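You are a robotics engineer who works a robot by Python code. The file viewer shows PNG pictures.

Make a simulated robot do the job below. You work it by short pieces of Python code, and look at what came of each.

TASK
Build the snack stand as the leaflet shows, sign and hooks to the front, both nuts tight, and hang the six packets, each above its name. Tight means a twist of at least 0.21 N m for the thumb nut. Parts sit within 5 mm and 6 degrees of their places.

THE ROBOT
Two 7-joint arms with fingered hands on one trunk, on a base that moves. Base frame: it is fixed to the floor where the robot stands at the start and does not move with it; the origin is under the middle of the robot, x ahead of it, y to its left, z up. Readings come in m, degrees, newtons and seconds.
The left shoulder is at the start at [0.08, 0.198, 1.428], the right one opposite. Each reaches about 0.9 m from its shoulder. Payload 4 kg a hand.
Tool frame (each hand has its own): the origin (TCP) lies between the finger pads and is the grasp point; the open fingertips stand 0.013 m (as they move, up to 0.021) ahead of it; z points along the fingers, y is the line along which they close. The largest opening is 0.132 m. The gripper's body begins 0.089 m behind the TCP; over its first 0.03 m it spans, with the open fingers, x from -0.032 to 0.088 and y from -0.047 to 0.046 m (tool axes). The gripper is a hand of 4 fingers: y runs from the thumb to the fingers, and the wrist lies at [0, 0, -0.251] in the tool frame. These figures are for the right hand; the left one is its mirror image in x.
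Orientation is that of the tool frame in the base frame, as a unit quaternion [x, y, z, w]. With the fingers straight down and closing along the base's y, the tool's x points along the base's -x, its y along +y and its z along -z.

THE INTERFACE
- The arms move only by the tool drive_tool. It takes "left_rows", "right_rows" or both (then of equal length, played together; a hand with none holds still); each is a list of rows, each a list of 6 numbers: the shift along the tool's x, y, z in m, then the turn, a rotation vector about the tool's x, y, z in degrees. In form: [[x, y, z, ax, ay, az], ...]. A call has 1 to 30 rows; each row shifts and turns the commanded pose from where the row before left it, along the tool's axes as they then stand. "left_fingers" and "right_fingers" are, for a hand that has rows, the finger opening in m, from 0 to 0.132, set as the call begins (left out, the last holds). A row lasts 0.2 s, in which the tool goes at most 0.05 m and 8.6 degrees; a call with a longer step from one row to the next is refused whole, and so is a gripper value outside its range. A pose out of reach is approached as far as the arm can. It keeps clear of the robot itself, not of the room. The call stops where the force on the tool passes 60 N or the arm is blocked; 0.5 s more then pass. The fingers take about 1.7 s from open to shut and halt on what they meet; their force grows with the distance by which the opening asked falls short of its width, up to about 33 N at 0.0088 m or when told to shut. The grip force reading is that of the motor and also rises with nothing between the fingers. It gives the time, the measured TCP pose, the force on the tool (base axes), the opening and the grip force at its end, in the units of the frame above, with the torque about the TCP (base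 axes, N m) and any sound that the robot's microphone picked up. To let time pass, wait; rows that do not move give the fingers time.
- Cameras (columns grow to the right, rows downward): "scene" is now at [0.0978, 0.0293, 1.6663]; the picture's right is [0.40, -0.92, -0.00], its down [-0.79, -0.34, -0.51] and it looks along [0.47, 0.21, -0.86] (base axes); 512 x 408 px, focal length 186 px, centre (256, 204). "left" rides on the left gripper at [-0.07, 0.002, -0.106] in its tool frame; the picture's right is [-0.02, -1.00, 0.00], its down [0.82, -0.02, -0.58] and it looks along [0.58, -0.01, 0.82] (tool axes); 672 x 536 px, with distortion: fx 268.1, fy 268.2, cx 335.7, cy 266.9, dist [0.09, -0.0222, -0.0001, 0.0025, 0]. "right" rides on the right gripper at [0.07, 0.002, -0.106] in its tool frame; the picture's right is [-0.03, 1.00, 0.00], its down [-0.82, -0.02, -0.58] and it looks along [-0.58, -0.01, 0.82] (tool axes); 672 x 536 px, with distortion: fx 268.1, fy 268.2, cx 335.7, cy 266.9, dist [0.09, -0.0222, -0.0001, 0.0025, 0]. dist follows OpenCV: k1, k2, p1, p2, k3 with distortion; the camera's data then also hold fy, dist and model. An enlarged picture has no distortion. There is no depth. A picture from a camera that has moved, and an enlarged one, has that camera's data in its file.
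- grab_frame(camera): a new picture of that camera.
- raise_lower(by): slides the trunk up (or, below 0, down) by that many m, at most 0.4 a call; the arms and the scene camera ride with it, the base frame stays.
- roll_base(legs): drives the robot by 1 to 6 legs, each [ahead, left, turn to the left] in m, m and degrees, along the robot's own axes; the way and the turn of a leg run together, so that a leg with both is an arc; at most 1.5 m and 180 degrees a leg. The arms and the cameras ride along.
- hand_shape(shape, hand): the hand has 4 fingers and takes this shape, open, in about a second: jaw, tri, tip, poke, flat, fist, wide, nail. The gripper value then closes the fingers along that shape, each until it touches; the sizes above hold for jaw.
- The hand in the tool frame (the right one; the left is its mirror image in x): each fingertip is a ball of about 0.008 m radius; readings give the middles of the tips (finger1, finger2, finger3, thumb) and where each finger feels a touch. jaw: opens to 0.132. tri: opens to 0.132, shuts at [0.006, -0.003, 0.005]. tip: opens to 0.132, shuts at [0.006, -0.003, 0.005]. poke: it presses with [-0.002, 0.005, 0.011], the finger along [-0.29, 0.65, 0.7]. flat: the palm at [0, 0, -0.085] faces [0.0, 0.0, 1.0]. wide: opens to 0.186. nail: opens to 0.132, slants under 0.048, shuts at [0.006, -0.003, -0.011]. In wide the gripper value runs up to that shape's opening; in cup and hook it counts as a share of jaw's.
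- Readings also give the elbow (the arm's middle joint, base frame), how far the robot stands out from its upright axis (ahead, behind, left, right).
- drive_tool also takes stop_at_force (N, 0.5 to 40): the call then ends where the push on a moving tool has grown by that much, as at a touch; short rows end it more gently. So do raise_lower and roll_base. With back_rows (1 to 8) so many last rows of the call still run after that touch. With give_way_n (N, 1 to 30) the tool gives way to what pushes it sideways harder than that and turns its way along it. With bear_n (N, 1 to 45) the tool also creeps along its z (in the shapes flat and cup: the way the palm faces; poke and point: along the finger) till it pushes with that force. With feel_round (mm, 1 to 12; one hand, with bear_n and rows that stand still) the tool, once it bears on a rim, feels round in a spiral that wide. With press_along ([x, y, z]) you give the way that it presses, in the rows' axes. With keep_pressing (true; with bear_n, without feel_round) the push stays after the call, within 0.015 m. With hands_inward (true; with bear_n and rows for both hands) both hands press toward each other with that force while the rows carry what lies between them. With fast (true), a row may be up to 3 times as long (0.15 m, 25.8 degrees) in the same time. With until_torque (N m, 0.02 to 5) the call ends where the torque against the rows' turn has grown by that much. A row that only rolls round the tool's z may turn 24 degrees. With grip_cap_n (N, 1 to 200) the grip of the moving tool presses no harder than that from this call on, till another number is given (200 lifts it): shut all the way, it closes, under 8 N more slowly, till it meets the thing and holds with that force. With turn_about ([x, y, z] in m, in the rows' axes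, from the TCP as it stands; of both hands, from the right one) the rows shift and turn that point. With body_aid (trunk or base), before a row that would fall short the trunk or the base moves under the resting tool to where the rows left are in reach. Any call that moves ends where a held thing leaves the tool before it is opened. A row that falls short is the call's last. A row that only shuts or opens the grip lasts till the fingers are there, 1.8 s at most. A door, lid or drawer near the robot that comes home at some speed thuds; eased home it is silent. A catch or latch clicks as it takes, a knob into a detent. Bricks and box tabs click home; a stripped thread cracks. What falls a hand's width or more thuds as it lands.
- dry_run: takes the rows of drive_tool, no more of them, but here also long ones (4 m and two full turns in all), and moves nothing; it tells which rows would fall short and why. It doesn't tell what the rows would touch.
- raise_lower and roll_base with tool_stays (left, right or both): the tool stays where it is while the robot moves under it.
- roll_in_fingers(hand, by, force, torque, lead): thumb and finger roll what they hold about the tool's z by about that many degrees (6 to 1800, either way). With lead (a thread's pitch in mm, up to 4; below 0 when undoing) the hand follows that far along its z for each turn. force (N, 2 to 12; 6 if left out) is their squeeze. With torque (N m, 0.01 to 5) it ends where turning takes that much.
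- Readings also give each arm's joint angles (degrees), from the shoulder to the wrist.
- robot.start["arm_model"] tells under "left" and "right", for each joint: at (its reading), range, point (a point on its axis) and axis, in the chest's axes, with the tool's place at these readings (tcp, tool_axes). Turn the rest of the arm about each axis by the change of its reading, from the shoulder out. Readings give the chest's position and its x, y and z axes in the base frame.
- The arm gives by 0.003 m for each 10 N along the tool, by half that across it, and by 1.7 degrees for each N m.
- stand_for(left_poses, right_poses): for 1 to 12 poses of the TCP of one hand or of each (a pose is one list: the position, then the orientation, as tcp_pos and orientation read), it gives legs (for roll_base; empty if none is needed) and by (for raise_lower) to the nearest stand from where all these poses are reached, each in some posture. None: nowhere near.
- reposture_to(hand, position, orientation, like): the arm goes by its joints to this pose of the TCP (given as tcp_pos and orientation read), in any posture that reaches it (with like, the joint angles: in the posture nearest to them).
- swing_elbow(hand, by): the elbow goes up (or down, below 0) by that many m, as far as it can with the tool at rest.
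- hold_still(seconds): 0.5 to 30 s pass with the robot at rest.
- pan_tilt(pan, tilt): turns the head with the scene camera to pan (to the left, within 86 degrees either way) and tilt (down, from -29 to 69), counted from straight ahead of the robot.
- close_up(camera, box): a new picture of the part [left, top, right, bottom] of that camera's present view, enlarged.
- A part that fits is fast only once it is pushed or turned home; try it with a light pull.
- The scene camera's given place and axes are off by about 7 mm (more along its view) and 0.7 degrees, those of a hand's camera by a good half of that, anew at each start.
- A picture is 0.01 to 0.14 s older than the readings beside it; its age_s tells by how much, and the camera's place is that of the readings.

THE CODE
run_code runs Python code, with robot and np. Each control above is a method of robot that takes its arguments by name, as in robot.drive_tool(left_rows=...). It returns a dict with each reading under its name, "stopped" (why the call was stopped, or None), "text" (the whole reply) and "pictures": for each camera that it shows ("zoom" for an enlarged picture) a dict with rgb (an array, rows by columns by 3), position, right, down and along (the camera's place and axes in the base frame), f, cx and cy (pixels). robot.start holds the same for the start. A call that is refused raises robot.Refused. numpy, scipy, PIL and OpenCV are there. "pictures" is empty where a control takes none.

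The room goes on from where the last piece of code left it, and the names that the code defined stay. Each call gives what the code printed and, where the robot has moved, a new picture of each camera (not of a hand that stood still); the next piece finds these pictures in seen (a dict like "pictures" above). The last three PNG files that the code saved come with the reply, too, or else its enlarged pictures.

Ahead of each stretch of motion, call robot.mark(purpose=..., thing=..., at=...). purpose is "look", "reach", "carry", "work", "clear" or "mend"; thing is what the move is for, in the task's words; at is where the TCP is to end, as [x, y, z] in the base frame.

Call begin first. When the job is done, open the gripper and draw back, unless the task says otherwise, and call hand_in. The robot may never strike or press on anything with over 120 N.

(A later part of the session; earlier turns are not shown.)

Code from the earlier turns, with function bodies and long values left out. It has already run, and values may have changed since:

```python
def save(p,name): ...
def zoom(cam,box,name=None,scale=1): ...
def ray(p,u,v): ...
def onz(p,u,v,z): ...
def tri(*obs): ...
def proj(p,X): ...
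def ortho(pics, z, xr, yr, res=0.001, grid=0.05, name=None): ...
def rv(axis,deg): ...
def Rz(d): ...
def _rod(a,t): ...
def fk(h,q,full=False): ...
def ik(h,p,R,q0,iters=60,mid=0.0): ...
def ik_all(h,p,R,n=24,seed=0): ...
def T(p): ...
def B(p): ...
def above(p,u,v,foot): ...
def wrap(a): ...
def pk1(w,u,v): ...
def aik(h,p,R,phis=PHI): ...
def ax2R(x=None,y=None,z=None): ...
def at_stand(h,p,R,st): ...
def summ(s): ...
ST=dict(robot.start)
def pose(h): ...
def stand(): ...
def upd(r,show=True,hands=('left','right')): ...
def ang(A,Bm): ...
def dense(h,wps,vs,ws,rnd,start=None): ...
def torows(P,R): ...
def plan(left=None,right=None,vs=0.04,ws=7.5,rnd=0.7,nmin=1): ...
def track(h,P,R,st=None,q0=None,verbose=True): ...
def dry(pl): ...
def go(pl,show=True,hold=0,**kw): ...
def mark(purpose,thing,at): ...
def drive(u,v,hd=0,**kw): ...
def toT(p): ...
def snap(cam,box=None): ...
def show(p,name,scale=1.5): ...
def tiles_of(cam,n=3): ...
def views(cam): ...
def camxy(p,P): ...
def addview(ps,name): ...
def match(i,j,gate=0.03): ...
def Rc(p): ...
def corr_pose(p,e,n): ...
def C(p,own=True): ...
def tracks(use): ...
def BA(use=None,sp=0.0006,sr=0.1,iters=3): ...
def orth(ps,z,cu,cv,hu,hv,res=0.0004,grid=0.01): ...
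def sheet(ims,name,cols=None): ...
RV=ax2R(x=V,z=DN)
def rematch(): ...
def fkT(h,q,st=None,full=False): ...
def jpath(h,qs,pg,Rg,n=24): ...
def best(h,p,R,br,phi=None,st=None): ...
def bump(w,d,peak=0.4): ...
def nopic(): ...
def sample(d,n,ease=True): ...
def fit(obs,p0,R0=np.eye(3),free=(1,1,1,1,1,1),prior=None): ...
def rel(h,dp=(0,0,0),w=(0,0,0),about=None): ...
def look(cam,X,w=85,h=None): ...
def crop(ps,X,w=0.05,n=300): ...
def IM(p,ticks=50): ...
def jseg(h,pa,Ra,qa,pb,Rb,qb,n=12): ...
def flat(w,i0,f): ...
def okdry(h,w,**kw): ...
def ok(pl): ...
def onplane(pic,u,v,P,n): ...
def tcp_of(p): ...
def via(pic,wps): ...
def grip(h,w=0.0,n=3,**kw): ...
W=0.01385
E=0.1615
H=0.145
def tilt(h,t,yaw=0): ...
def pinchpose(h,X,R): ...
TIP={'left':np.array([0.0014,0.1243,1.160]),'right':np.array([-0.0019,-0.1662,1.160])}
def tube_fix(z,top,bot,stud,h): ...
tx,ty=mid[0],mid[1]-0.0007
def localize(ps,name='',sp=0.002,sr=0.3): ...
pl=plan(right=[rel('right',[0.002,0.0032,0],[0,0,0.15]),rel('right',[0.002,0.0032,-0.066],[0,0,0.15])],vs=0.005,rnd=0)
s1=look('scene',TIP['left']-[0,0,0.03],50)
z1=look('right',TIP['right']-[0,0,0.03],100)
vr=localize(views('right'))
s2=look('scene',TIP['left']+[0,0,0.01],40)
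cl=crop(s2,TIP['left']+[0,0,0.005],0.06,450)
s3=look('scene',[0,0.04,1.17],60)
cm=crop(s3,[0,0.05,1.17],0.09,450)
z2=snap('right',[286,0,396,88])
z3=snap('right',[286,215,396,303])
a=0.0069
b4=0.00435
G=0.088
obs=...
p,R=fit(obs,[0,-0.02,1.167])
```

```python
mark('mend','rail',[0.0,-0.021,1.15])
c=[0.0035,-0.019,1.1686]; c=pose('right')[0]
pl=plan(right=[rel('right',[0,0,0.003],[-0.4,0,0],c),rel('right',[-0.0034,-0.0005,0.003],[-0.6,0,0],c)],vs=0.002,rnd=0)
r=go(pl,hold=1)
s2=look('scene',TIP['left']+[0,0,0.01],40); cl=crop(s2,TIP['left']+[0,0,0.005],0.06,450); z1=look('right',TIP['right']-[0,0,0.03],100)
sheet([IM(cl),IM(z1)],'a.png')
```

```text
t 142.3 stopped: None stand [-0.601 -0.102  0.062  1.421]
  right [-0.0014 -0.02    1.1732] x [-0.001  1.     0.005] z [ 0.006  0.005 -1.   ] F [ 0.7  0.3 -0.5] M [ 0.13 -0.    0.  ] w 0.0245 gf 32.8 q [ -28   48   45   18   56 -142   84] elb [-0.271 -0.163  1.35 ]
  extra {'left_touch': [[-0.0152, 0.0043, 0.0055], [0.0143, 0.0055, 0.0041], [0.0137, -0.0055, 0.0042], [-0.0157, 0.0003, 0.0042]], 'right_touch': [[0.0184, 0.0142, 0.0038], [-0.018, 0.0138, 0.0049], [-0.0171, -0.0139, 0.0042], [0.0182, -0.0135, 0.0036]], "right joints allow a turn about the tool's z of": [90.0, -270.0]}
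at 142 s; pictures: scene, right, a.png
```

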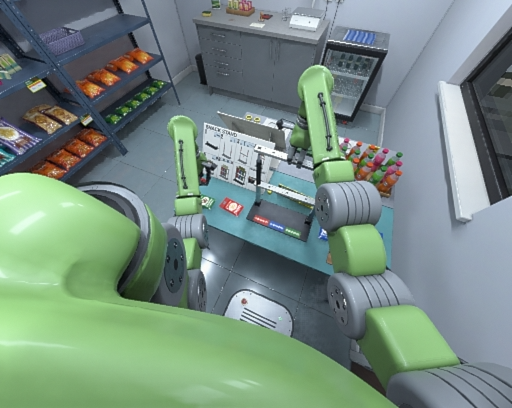

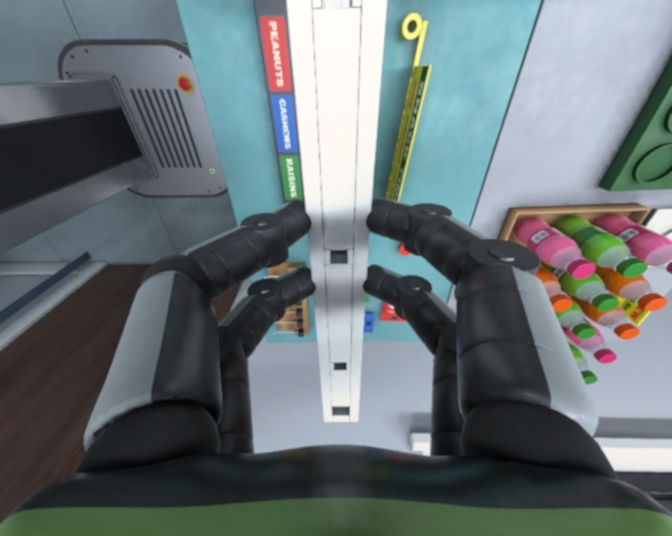

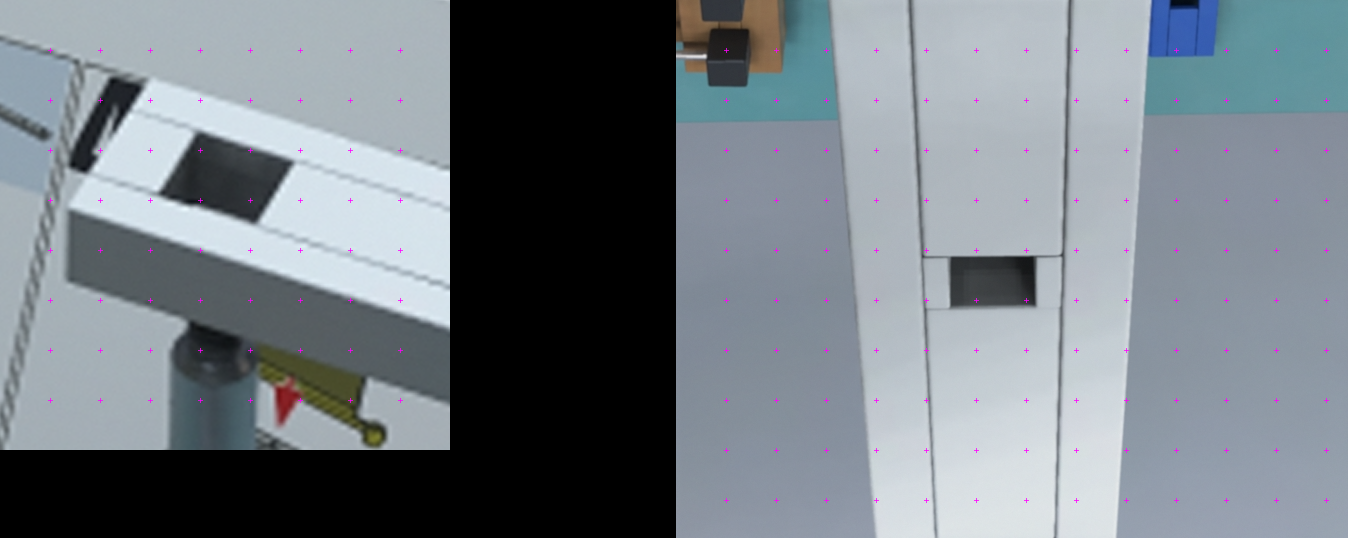

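```python
r=go(plan(right=[rel('right',[0,0,0.006])],vs=0.003),hold=1)
vr=localize(views('right')); vs_=localize(views('scene'))
s2=look('scene',TIP['left']+[0,0,0.01],40); cl=crop(s2,TIP['left']+[0,0,0.005],0.06,450)
s3=look('scene',[0,0.04,1.17],60); cm=crop(s3,[0,0.05,1.17],0.09,450)
z1=snap('right',[286,345,396,433]); z2=snap('right',[286,0,396,88]); z3=snap('right',[286,215,396,303])
sheet([IM(cl),IM(cm)],'a.png'); sheet([IM(z2),IM(z3),IM(z1)],'b.png',2)
```

```text
t 143.3 stopped: None stand [-0.601 -0.102  0.062  1.421]
  right [-0.0016 -0.0216  1.1798] x [ 0.002  1.    -0.001] z [ 0.006 -0.001 -1.   ] F [ 0.  -0.3 -1.2] M [-0.02 -0.01 -0.01] w 0.0245 gf 33.0 q [ -28   48   46   17   56 -143   84] elb [-0.268 -0.162  1.359]
  extra {'left_touch': [[-0.0152, 0.0045, 0.0043], [0.0152, 0.0051, 0.004], [0.0137, -0.0053, 0.0044], [-0.016, -0.0006, 0.0043]], 'right_touch': [[0.0178, 0.0141, 0.0043], [-0.0182, 0.0137, 0.0037], [-0.0178, -0.0146, 0.0036], [0.0196, -0.0142, 0.004]], "right joints allow a turn about the tool's z of": [90.0, -270.0]}
localize right 141 of 158 [ 0.42  0.56 -0.94 -0.02  0.16 -0.04]
localize scene 507 of 828 [-0.23 -0.01 -0.04 -0.02  0.02  0.01]
at 143 s; pictures: scene, right, a.png, b.png
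```

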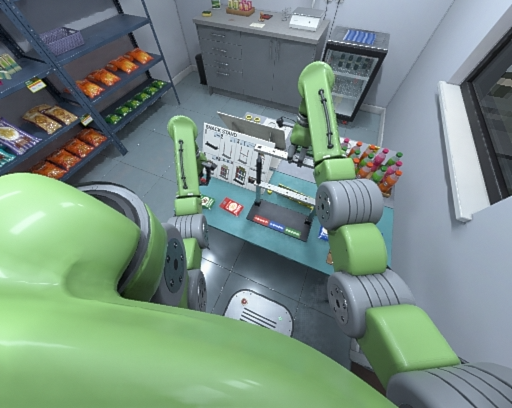

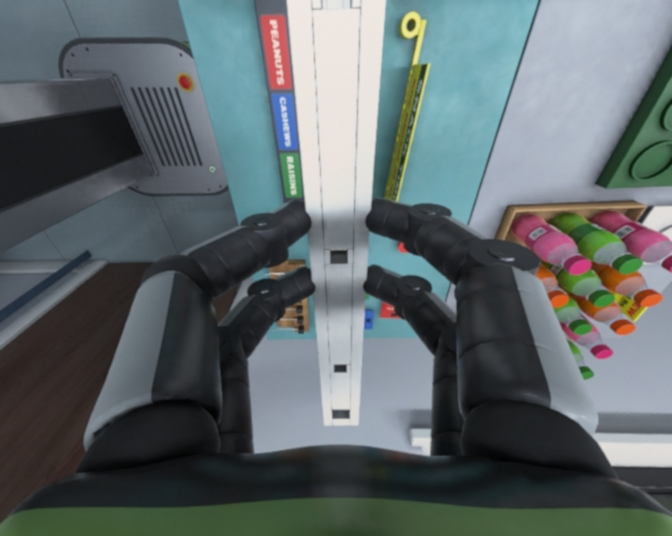

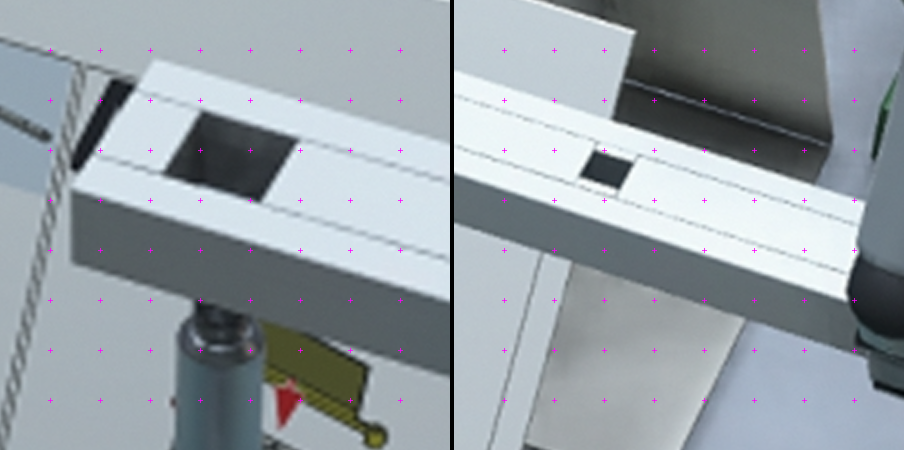

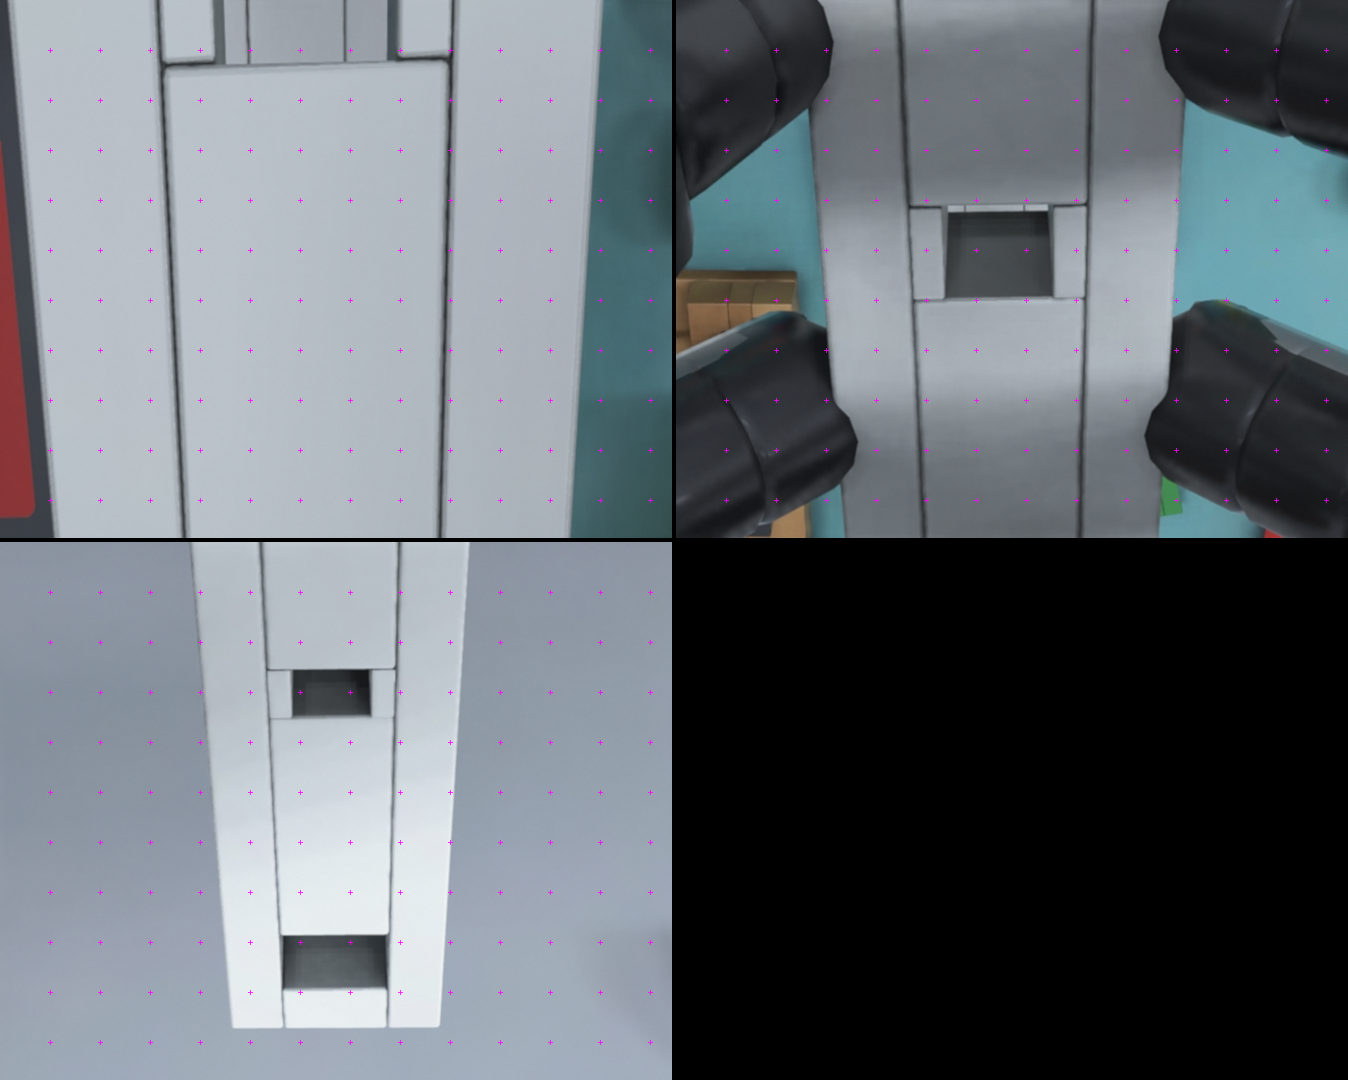

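```python
obs=[(cl,202,111,[a,H+a,0]),(cl,299,140,[a,H-a,0]),(cl,261,202,[-a,H-a,0]),(cl,163,173,[-a,H+a,0]),(cl,156,59,[W,E,0]),(cl,71,187,[-W,E,0]),
(cm,153,169,[0,G,0]),(z2,163,68,[-a,G-b4,0]),(z2,451,57,[a,G-b4,0]),(z3,233,207,[-a,b4,0]),(z3,413,204,[a,b4,0]),(z3,238,300,[-a,-b4,0]),(z3,411,298,[a,-b4,0]),
(z1,267,128,[-a,-G+b4,0]),(z1,396,127,[a,-G+b4,0]),(z1,281,393,[-a,-H+a,0]),(z1,389,392,[a,-H+a,0]),(z1,283,448,[-a,-H-a,0]),(z1,388,447,[a,-H-a,0])]
p,R=fit(obs,[0,-0.02,1.18]); print('holes, underside',p+R@[0,H,-0.0135],p+R@[0,-H,-0.0135])
print('post L',onz(cl,219,339,1.1435)); print(tcp_of(vr[0])[0]); nopic()
```

```text
fit [-0.0025 -0.0213  1.18  ] rot [-0.39  0.2  -0.88] res mm [0.34 0.46 0.74 0.65 0.31 0.2  0.73 0.91 1.12 0.58 0.53 0.52 0.42 0.08 0.05 0.27 0.16 0.24 0.23]
holes, underside [-0.0003  0.1235  1.1655] [-0.0047 -0.1664  1.1674]
post L [0.0016 0.1248 1.1435]
[-0.0029 -0.0212  1.1804]
at 143 s; pictures: z.png
```

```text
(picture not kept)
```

```python
prev=tcp_of(vr[0]); railT=(prev[1].T@(p-prev[0]),prev[1].T@R)
r=go(plan(right=[rel('right',[0.0019,0.0006,-0.0035],[0.3,0,0.35])],vs=0.002),hold=1)
def railnow():
    vr=localize(views('right')); pp,Rp=tcp_of(vr[0]); p=pp+Rp@railT[0]; R=Rp@railT[1]
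    print('tcp',pp,'holes',p+R@[0,H,-0.0135],p+R@[0,-H,-0.0135])
railnow(); s2=look('scene',TIP['left']+[0,0,0.01],40); cl=crop(s2,TIP['left']+[0,0,0.005],0.06,450); sheet([IM(cl)],'a.png')
```

```text
t 144.2 stopped: None stand [-0.601 -0.102  0.062  1.421]
  right [ 0.0007 -0.0209  1.1755] x [-0.011  1.    -0.002] z [ 0.004 -0.002 -1.   ] F [-0.2 -0.7 -1.5] M [ 0.02 -0.02 -0.02] w 0.0245 gf 33.2 q [ -28   49   44   17   56 -142   83] elb [-0.27  -0.163  1.358]
  extra {'left_touch': [[-0.0143, 0.0029, 0.0046], [0.0149, 0.0051, 0.0036], [0.0145, -0.0048, 0.0055], [-0.0157, 0.0005, 0.0039]], 'right_touch': [[0.0186, 0.0136, 0.0042], [-0.0191, 0.014, 0.0036], [-0.0179, -0.0138, 0.0041], [0.0192, -0.0138, 0.0046]], "right joints allow a turn about the tool's z of": [90.0, -270.0]}
localize right 160 of 183 [ 0.44  0.69  0.04 -0.03 -0.02 -0.13]
tcp [-0.0003 -0.0212  1.1751] holes [0.0009 0.1236 1.1601] [-0.0008 -0.1664  1.1622]
at 144 s; pictures: scene, right, a.png
```

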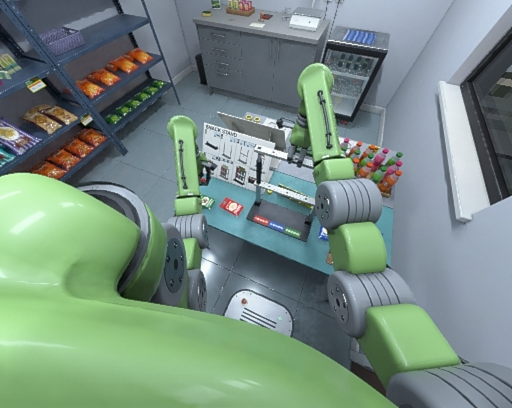

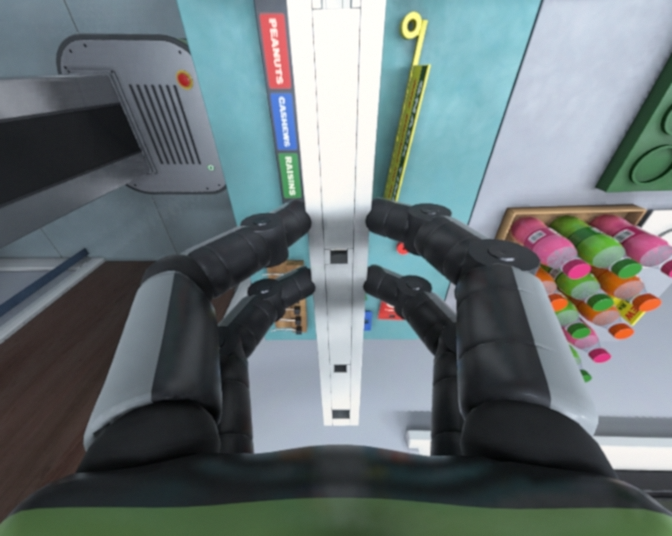

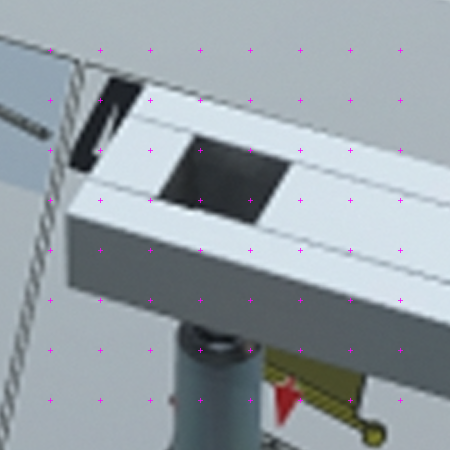

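```python
mark('work','rail',[0.0,-0.021,1.122])
r=go(plan(right=[rel('right',[-0.0003,0.0002,-0.058])],vs=0.004),stop_at_force=4)
railnow()
s1=look('scene',TIP['left']-[0,0,0.03],50); z1=snap('right',[286,365,396,453])
sheet([IM(crop(s1,TIP['left']-[0,0,0.03],0.09,400),0),IM(z1,0)],'a.png')
```

```text
t 147.8 stopped: stopped in row 15 (right hand): the force on the tool changed by as much as was asked; the commanded pose now lies on the row's line, as far along as the tool got stand [-0.601 -0.102  0.062  1.421]
  right [ 0.0012 -0.0183  1.1246] x [-0.011  1.     0.001] z [ 0.002  0.001 -1.   ] F [-0.1  0.3  1. ] M [ 0.06  0.04 -0.03] w 0.0242 gf 32.7 q [ -28   45   40   22   50 -135   78] elb [-0.271 -0.165  1.325]
  extra {'left_touch': [[-0.0145, 0.0047, 0.005], [0.0142, 0.0046, 0.0047], [0.0141, -0.0047, 0.0052], [-0.0162, -0.0003, 0.0041]], 'right_touch': [[0.0182, 0.0135, 0.0045], [-0.0174, 0.0146, 0.0038], [-0.0174, -0.0138, 0.0043], [0.0191, -0.014, 0.0042]], "right joints allow a turn about the tool's z of": [100.0, -260.0], 'stopped in row 15 (right hand)': "the force on the tool changed by as much as was asked; the commanded pose now lies on the row's line, as far along as the tool got"}
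localize right 170 of 188 [ 1.22 -0.14  0.85 -0.04  0.01 -0.1 ]
tcp [ 0.0012 -0.0203  1.125 ] holes [0.0024 0.1246 1.1105] [ 0.0006 -0.1654  1.1117]
at 148 s; pictures: scene, right, a.png
```

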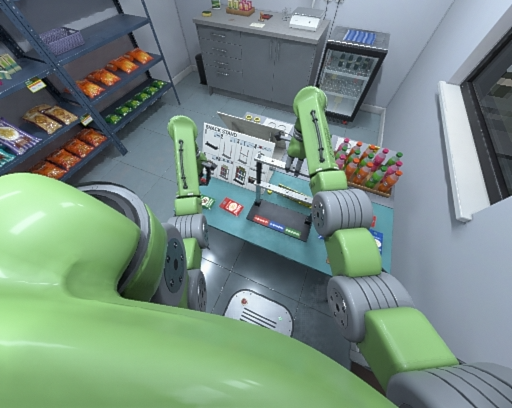

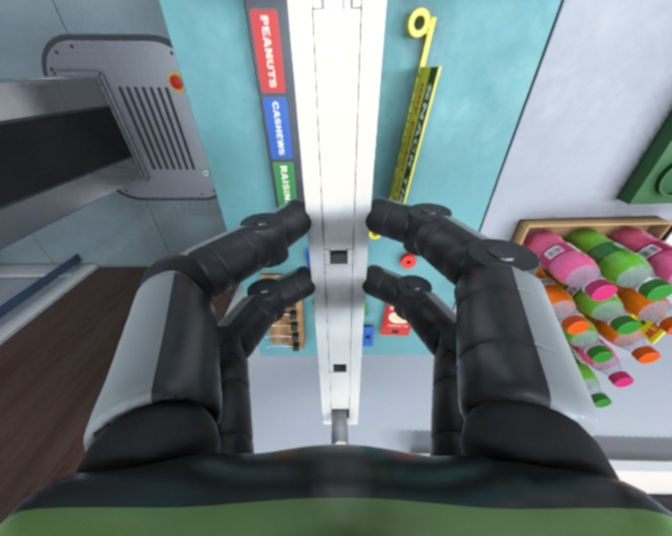

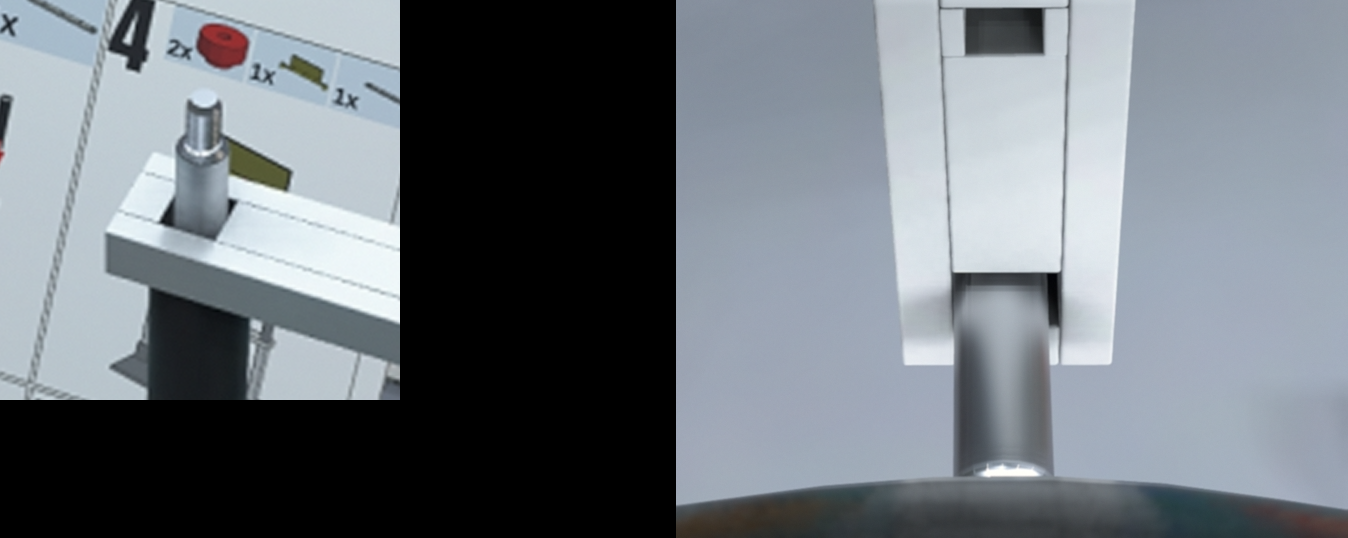

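```python
sy=-6.35; e=Rz(sy)@np.array([0,1,0.]); Zv=np.array([0,0,1.])
def signR(t,yaw): 
    c,s=np.cos(np.radians(t)),np.sin(np.radians(t)); return Rz(yaw)@ax2R(x=[0,c,s],z=[0,s,-c])
RS=signR(45,sy); M=np.array([0.0955,-0.159,0.812])+0.05*e; PS=M-0.005*RS[:,2]; print(PS)
wR=[rel('right',[0,0,0.05]),([0.012,-0.03,1.20],signR(5,-1)),([0.065,-0.08,1.205],signR(25,-4)),([PS[0],PS[1],1.19],RS),([PS[0],PS[1],1.13],RS)]
wL=[([-0.06,0.30,1.15],RV)]
pl=plan(right=wR,left=wL,rnd=0.5); r=dry(pl); assert ok(pl)
st=stand(); st[3]-=0.25; print(summ(at_stand('right',PS,RS,st)))
mark('clear','rail',[0.0,-0.02,1.19]); r=grip('right',0.04,n=2)
mark('reach','sign',PS)
r=go(plan(right=[rel('right',[0,0,0.05])]+wR[1:],left=wL,rnd=0.5),right_fingers=0.036)
vr=localize(views('right'))
sheet([orth(vr,0.843,0.11,-0.05,0.03,0.17,0.0003),orth(vr,0.7745,0.095,-0.05,0.04,0.17,0.0003)],'a.png',1); print(tcp_of(vr[0]))
```

```text
[ 0.1006 -0.1128  0.8155]
left ok, least margin 13 at 7 end q [  24   17   80   16   60 -148   36] phi [16, 16, 16, 16, 16, 16, 16, 16, 16, 16, 16]
right ok, least margin 15 at 3 end q [  -1   49   21   31   82 -113   50] phi [12, 16, 20, 20, 20, 20, 16, 12, 8, 4, 4]
11 rows; dry: every row is in reach
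left fingertips at the last pose, as now bent (base frame): [[0.469, 0.649, 1.147], [0.464, 0.685, 1.148], [0.45, 0.682, 1.147], [0.462, 0.647, 1.148]]
right fingertips at the last pose, as now bent (base frame): [[0.709, 0.305, 1.139], [0.71, 0.28, 1.113], [0.673, 0.277, 1.113], [0.672, 0.303, 1.14]]
 -[-12..-4]m31
t 149.2 stopped: None stand [-0.601 -0.102  0.062  1.421]
  right [ 0.0008 -0.0184  1.1245] x [-0.012  1.     0.001] z [ 0.004  0.001 -1.   ] F [ 0.5 -0.5 -0.4] M [-0.    0.05  0.01] w 0.0414 gf 0.0 q [ -28   45   40   22   50 -135   78] elb [-0.271 -0.165  1.325]
  extra {'left_mean force': [0.14, -0.03, -0.14], 'left_touch': [[-0.0151, 0.004, 0.0047], [0.0157, 0.0048, 0.0037], [0.0146, -0.0045, 0.0047], [-0.0159, -0.0002, 0.0042]], 'right_mean force': [-0.16, -0.22, 0.45], "right joints allow a turn about the tool's z of": [100.0, -260.0]}
t 152.2 stopped: None stand [-0.601 -0.104  0.062  1.425]
  left [-0.0585  0.3006  1.1504] x [-0.001  1.     0.004] z [ 0.002  0.004 -1.   ] F [-0.2 -0.2 -0.1] M [0.   0.   0.01] w 0.0 gf 5.4 q [  24   17   73   27   68 -158   45] elb [-0.328  0.181  1.298]
  right [ 0.1004 -0.1158  1.1299] x [0.082 0.704 0.705] z [ 0.074  0.702 -0.709] F [ 0.3 -0.6 -0.3] M [ 0.02  0.02 -0.05] w 0.0352 gf 0.1 q [  -1   48   21   31   82 -113   50] elb [-0.229 -0.298  1.288]
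  extra {'left_touch': [[-0.0153, 0.0046, 0.0052], [0.015, 0.0046, 0.0038], [0.0138, -0.0052, 0.0058], [-0.0164, 0.0008, 0.0044]], "left joints allow a turn about the tool's z of": [220.0, -140.0], "right joints allow a turn about the tool's z of": [130.0, -220.0]}
localize right 124 of 147 [-0.7   0.46 -0.06  0.1  -0.06  0.06]
(array([ 0.0989, -0.1173,  1.1288]), array([[ 0.0831,  0.9937,  0.0755],
       [ 0.7014, -0.1121,  0.7038],
       [ 0.7079, -0.0055, -0.7063]]))
at 152 s; pictures: scene, right, left, a.png
```

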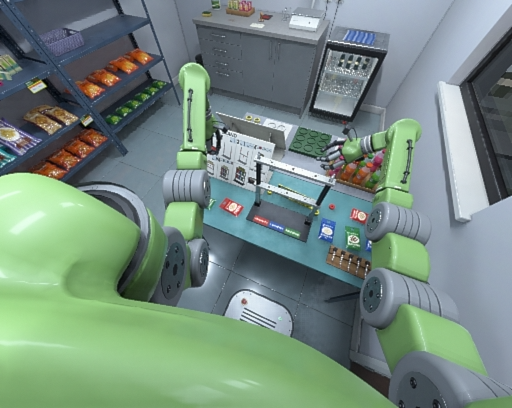

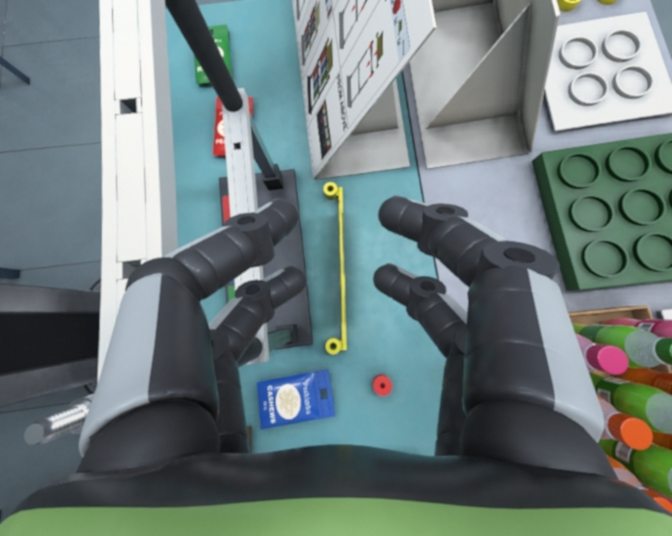

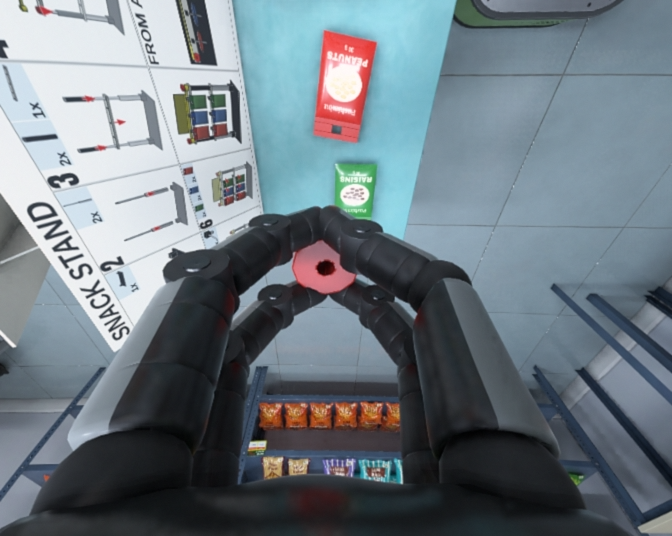

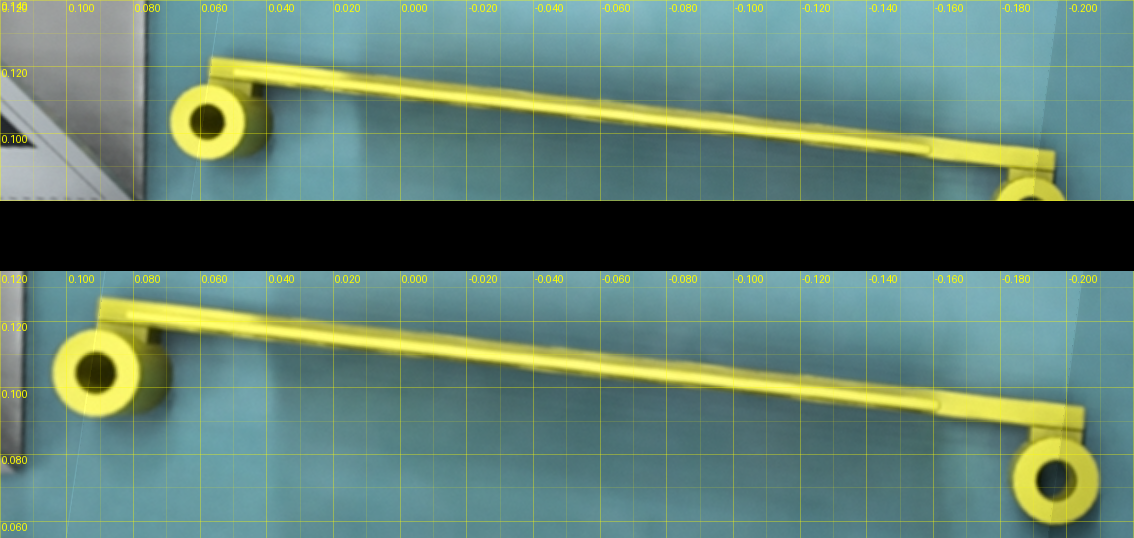

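```python
r=upd(robot.raise_lower(by=-0.25))
vr=localize(views('right'))
sheet([orth(vr,0.843,0.11,-0.07,0.025,0.13,0.00025)],'a.png',1); print(tcp_of(vr[0]))
```

```text
t 155.7 stopped: None stand [-0.602 -0.104  0.062  1.176]
  left [-0.0604  0.2992  0.9023] x [0.001 1.    0.007] z [ 0.002  0.007 -1.   ] F [-0.4 -0.  -0.1] M [0.01 0.02 0.03] w 0.0 gf 6.3 q [  24   17   73   27   68 -158   45] elb [-0.326  0.183  1.05 ]
  right [ 0.0986 -0.1164  0.8807] x [0.082 0.704 0.705] z [ 0.077  0.701 -0.709] F [-0.3 -0.5  0. ] M [0.01 0.01 0.  ] w 0.0352 gf 0.0 q [  -1   49   20   32   82 -114   50] elb [-0.23  -0.296  1.037]
  extra {'left_touch': [[-0.0149, 0.0041, 0.0058], [0.0149, 0.0054, 0.0043], [0.0135, -0.0051, 0.0045], [-0.0161, 0.0013, 0.0043]]}
localize right 115 of 125 [ 0.09  1.02 -0.53 -0.03  0.02  0.01]
(array([ 0.098 , -0.1158,  0.8814]), array([[ 0.0817,  0.9938,  0.0751],
       [ 0.7033, -0.1108,  0.7022],
       [ 0.7062, -0.0046, -0.708 ]]))
at 156 s; pictures: scene, right, left, a.png
```

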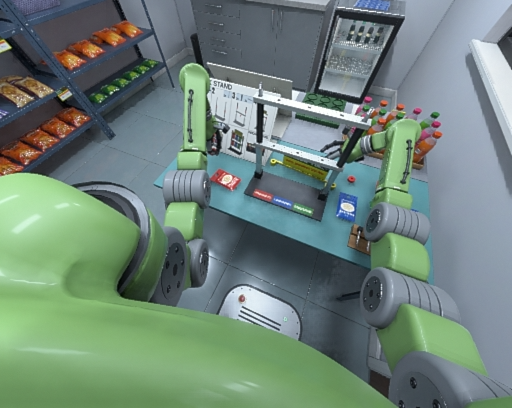

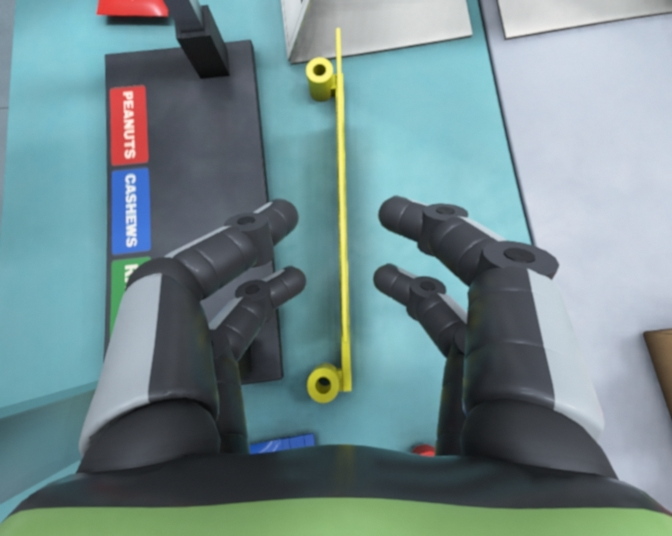

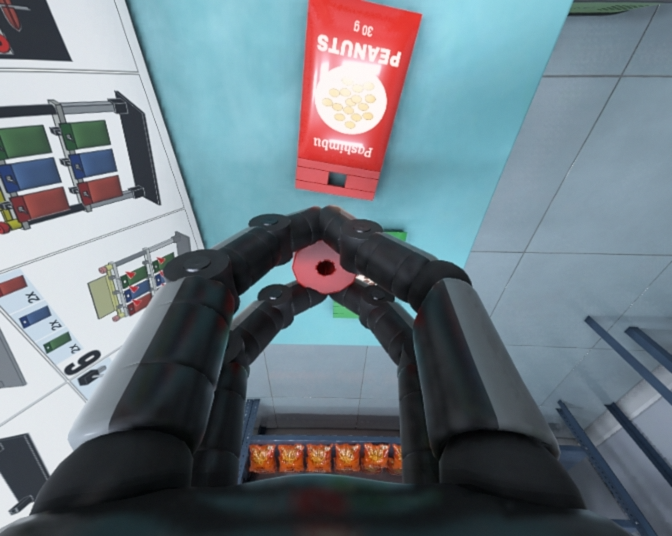

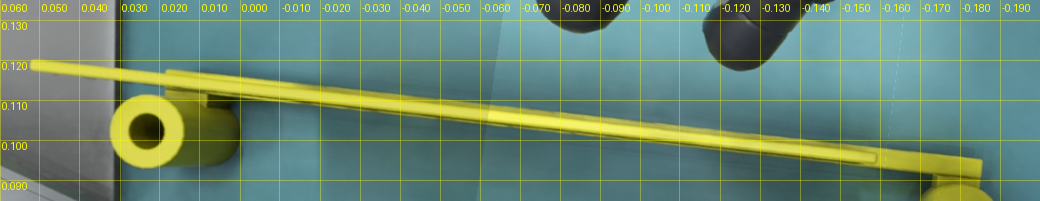

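```python
pl=plan(right=via(vr[0],[(PS+[0,0,0.04],RS),(PS,RS)]),vs=0.016,rnd=0.4); assert ok(pl)
r=go(pl,right_fingers=0.018)
a0=snap('right'); za=snap('right',[256,170,426,306])
print(tcp_of(a0)[0]); sheet([IM(za,0)],'a.png')
```

```text
t 157.3 stopped: None stand [-0.602 -0.104  0.062  1.176]
  right [ 0.1018 -0.1127  0.8126] x [0.077 0.7   0.71 ] z [ 0.081  0.706 -0.704] F [-0.1  0.4  0. ] M [ 0.    0.01 -0.01] w 0.0176 gf 0.2 q [  -1   52   10   29   77 -103   37] elb [-0.229 -0.293  1.027]
  extra {'left_touch': [[-0.0142, 0.0038, 0.0048], [0.0152, 0.0047, 0.0043], [0.0139, -0.0046, 0.0056], [-0.0161, 0.0004, 0.0038]], "right joints allow a turn about the tool's z of": [140.0, -210.0]}
[ 0.1007 -0.1128  0.8132]
at 157 s; pictures: scene, right, a.png
```

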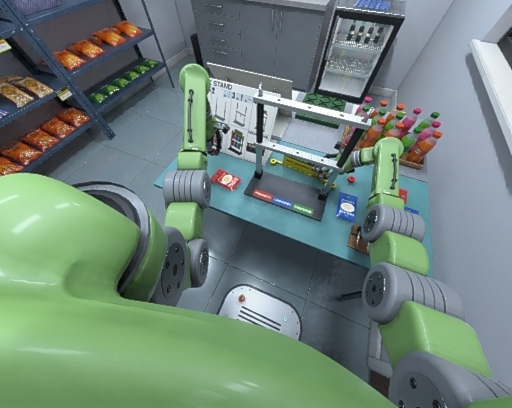

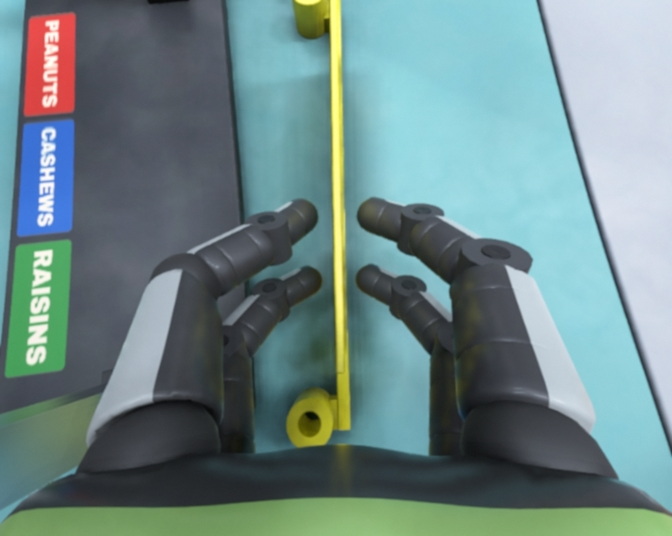

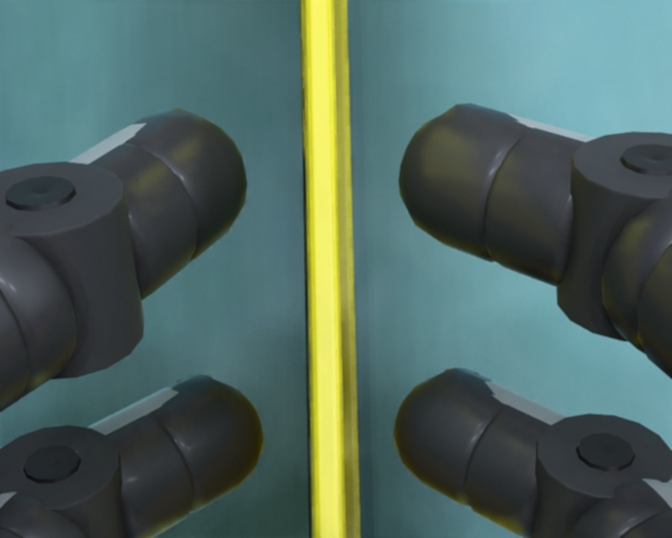

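```python
r=grip('right',n=5); print(ST['right_fingertips'])
assert ST['right_gripper_force']>10
mark('carry','sign',[0.1006,-0.1128,1.06])
r=upd(robot.raise_lower(by=0.25))
vr=localize(views('right')); s1=look('scene',[0.1,-0.05,1.03],130); show(s1,'a.png',1.5); print(tcp_of(vr[0]))
```

```text
t 159.1 stopped: None stand [-0.602 -0.104  0.062  1.176]
  right [ 0.1019 -0.1128  0.8127] x [0.077 0.703 0.707] z [ 0.079  0.703 -0.707] F [ 0.2 -0.6 -0.5] M [0.02 0.03 0.01] w 0.0 gf 32.9 q [  -1   52   10   29   77 -102   37] elb [-0.229 -0.293  1.027]
  extra {'left_mean force': [0.07, 0.02, -0.19], 'left_touch': [[-0.0148, 0.0038, 0.0054], [0.015, 0.0051, 0.0035], [0.0139, -0.005, 0.0053], [-0.0161, 0.0013, 0.004]], 'right_mean force': [0.03, 0.13, -0.06], 'right_touch': [[0.0174, 0.0029, 0.0038], [-0.0178, 0.002, 0.004], [-0.0186, -0.0007, 0.0038], [0.0173, 0.0008, 0.0038]], "right joints allow a turn about the tool's z of": [140.0, -210.0]}
[[0.0186, 0.0072, 0.0042], [-0.018, 0.0066, 0.0054], [-0.0181, -0.0057, 0.004], [0.0191, -0.005, 0.0039]]
t 162.7 stopped: None stand [-0.601 -0.104  0.062  1.421]
  left [-0.0586  0.3014  1.1513] x [-0.001  1.     0.006] z [ 0.001  0.006 -1.   ] F [-0.8  0.6  0.2] M [ 0.02  0.03 -0.02] w 0.0 gf 5.8 q [  24   17   74   26   68 -158   45] elb [-0.331  0.181  1.298]
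  right [ 0.1027 -0.112   1.0622] x [0.077 0.703 0.707] z [ 0.079  0.703 -0.707] F [-0.5  0.2 -1.3] M [-0.06  0.    0.01] w 0.0 gf 33.1 q [  -1   52   12   27   77 -103   38] elb [-0.228 -0.297  1.276]
  extra {'left_touch': [[-0.0143, 0.0045, 0.0053], [0.0149, 0.0044, 0.0039], [0.0142, -0.0057, 0.0045], [-0.0164, 0.001, 0.0039]], 'right_touch': [[0.018, 0.0034, 0.004], [-0.0176, 0.0028, 0.0042], [-0.0184, -0.0016, 0.0037], [0.0177, 0.0005, 0.0036]]}
localize right 11 of 17 [-0.42  0.02  0.46  0.08 -0.13 -0.41]
(array([ 0.1016, -0.1125,  1.0628]), array([[ 0.0776,  0.9938,  0.0797],
       [ 0.7012, -0.1112,  0.7042],
       [ 0.7087,  0.0012, -0.7055]]))
at 163 s; pictures: scene, right, left, a.png
```

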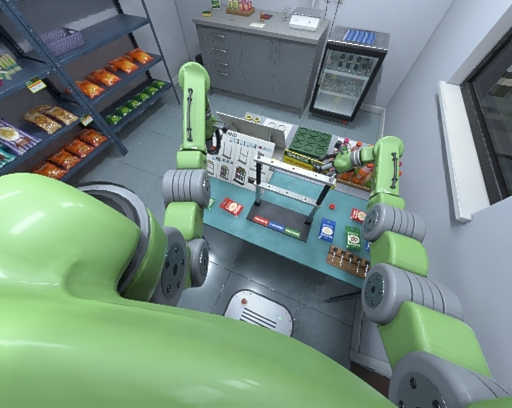

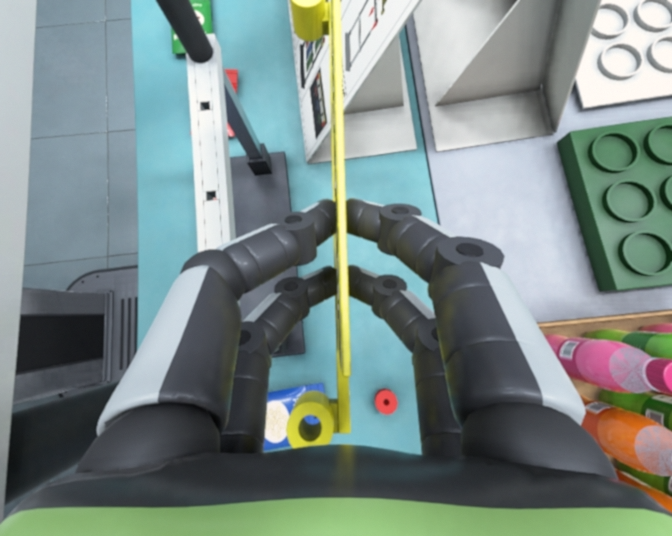

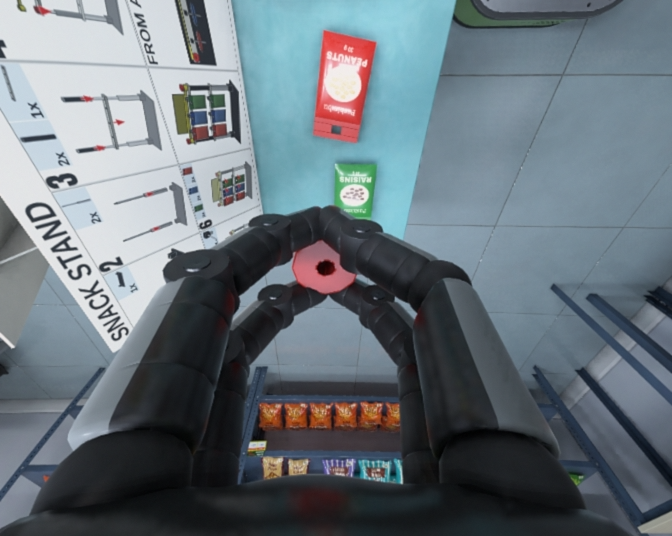

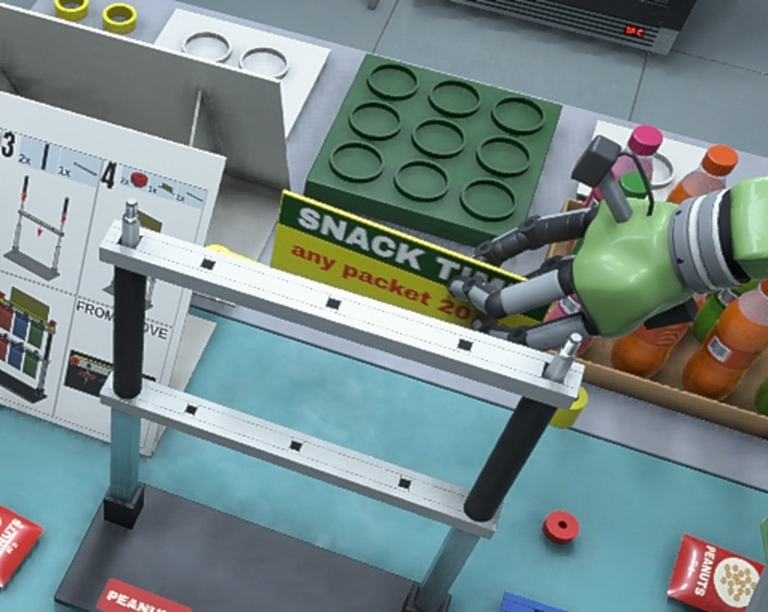

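```python
hi={k:look('scene',TIP[k],40) for k in TIP}; vs_=localize(views('scene'))
cs=[crop(hi[k],TIP[k]-[0,0,0.008],0.045) for k in('left','right')]; sheet([IM(c) for c in cs],'b.png')
p0,R0=tcp_of(a0); RG=[R0.T@(np.array(x)-p0) for x in([0.1045,0.0912,0.7745],[0.072,-0.197,0.7745])]
pp,Rp=tcp_of(vr[0]); rl,rr=[pp+Rp@g for g in RG]; print(rl,rr)
TIP={'left':np.array([0.001,0.1243,1.160]),'right':np.array([-0.0017,-0.166,1.160])}
def yawof(d): return np.degrees(np.arctan2(-d[0],d[1]))
Rt=Rz(yawof(TIP['left']-TIP['right'])-yawof(rl-rr))@Rp; pt=(TIP['left']+TIP['right'])/2+[0,0,0.0235+0.008]-Rt@((RG[0]+RG[1])/2); print(pt)
pl=plan(right=via(vr[0],[([0.10,-0.105,pt[2]+0.012],Rp),(pt+[0.01,0,0.014],Rt),(pt,Rt)]),rnd=0.5,vs=0.025); r=dry(pl); assert ok(pl)
print(np.round(pl['right'][0],3).tolist())
mark('carry','sign',pt-[0,0,0.045]); r=go(pl,hold=1)
vs_=localize(views('scene'))
hi={k:look('scene',TIP[k]+[0,0,0.015],40) for k in TIP}; z1=snap('right',[256,375,366,463]); z2=snap('right',[256,0,366,88])
cl,cr=[crop(hi[k],TIP[k]+[0,0,0.008],0.07,450) for k in('left','right')]
sheet([IM(cl),IM(cr)],'a.png'); sheet([IM(z2),IM(z1)],'c.png'); print(tcp_of(z1))
```

```text
localize scene 924 of 1299 [-0.08  0.17 -0.06 -0.01  0.02  0.01]
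[0.1053 0.0914 1.0238] [ 0.0729 -0.1968  1.0242]
[ 0.0182 -0.0791  1.2303]
right ok, least margin 27 at 12 end q [  -5   30   57   30   96 -133   72] phi [-4, 0, 4, 8, 8, 12, 16, 16, 20, 20, 20, 20, 20]
13 rows; dry: every row is in reach
right fingertips at the last pose, as now bent (base frame): [[0.609, 0.325, 1.241], [0.613, 0.301, 1.215], [0.601, 0.298, 1.215], [0.597, 0.324, 1.242]]
[[0.103, -0.112, 1.062], [0.103, -0.111, 1.075], [0.102, -0.11, 1.099], [0.102, -0.11, 1.122], [0.102, -0.109, 1.145], [0.102, -0.108, 1.169], [0.102, -0.107, 1.192], [0.101, -0.106, 1.216], [0.098, -0.103, 1.235], [0.081, -0.097, 1.242], [0.059, -0.089, 1.243], [0.038, -0.082, 1.242], [0.025, -0.079, 1.235], [0.019, -0.079, 1.23]]
t 165.8 stopped: None stand [-0.601 -0.104  0.062  1.422]
  right [ 0.019  -0.0779  1.2321] x [0.007 0.705 0.709] z [ 0.007  0.709 -0.705] F [-1.2 -0.1 -1.3] M [-0.02  0.03 -0.01] w 0.0 gf 33.2 q [  -5   29   58   31   96 -134   73] elb [-0.272 -0.279  1.304]
  extra {'left_touch': [[-0.0158, 0.0044, 0.0047], [0.0147, 0.0044, 0.004], [0.0136, -0.0052, 0.0049], [-0.0162, 0.0013, 0.0044]], 'right_touch': [[0.0175, 0.003, 0.0044], [-0.0185, 0.0014, 0.0048], [-0.017, -0.0006, 0.0042], [0.0188, -0.0002, 0.0037]], "right joints allow a turn about the tool's z of": [110.0, -260.0]}
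localize scene 885 of 1279 [-0.06  0.35  0.03  0.    0.02  0.01]
(array([ 0.0162, -0.0763,  1.2325]), array([[ 0.0073,  0.9999,  0.0094],
       [ 0.7053, -0.0118,  0.7088],
       [ 0.7089,  0.0015, -0.7053]]))
at 166 s; pictures: scene, right, b.png, a.png, c.png
```

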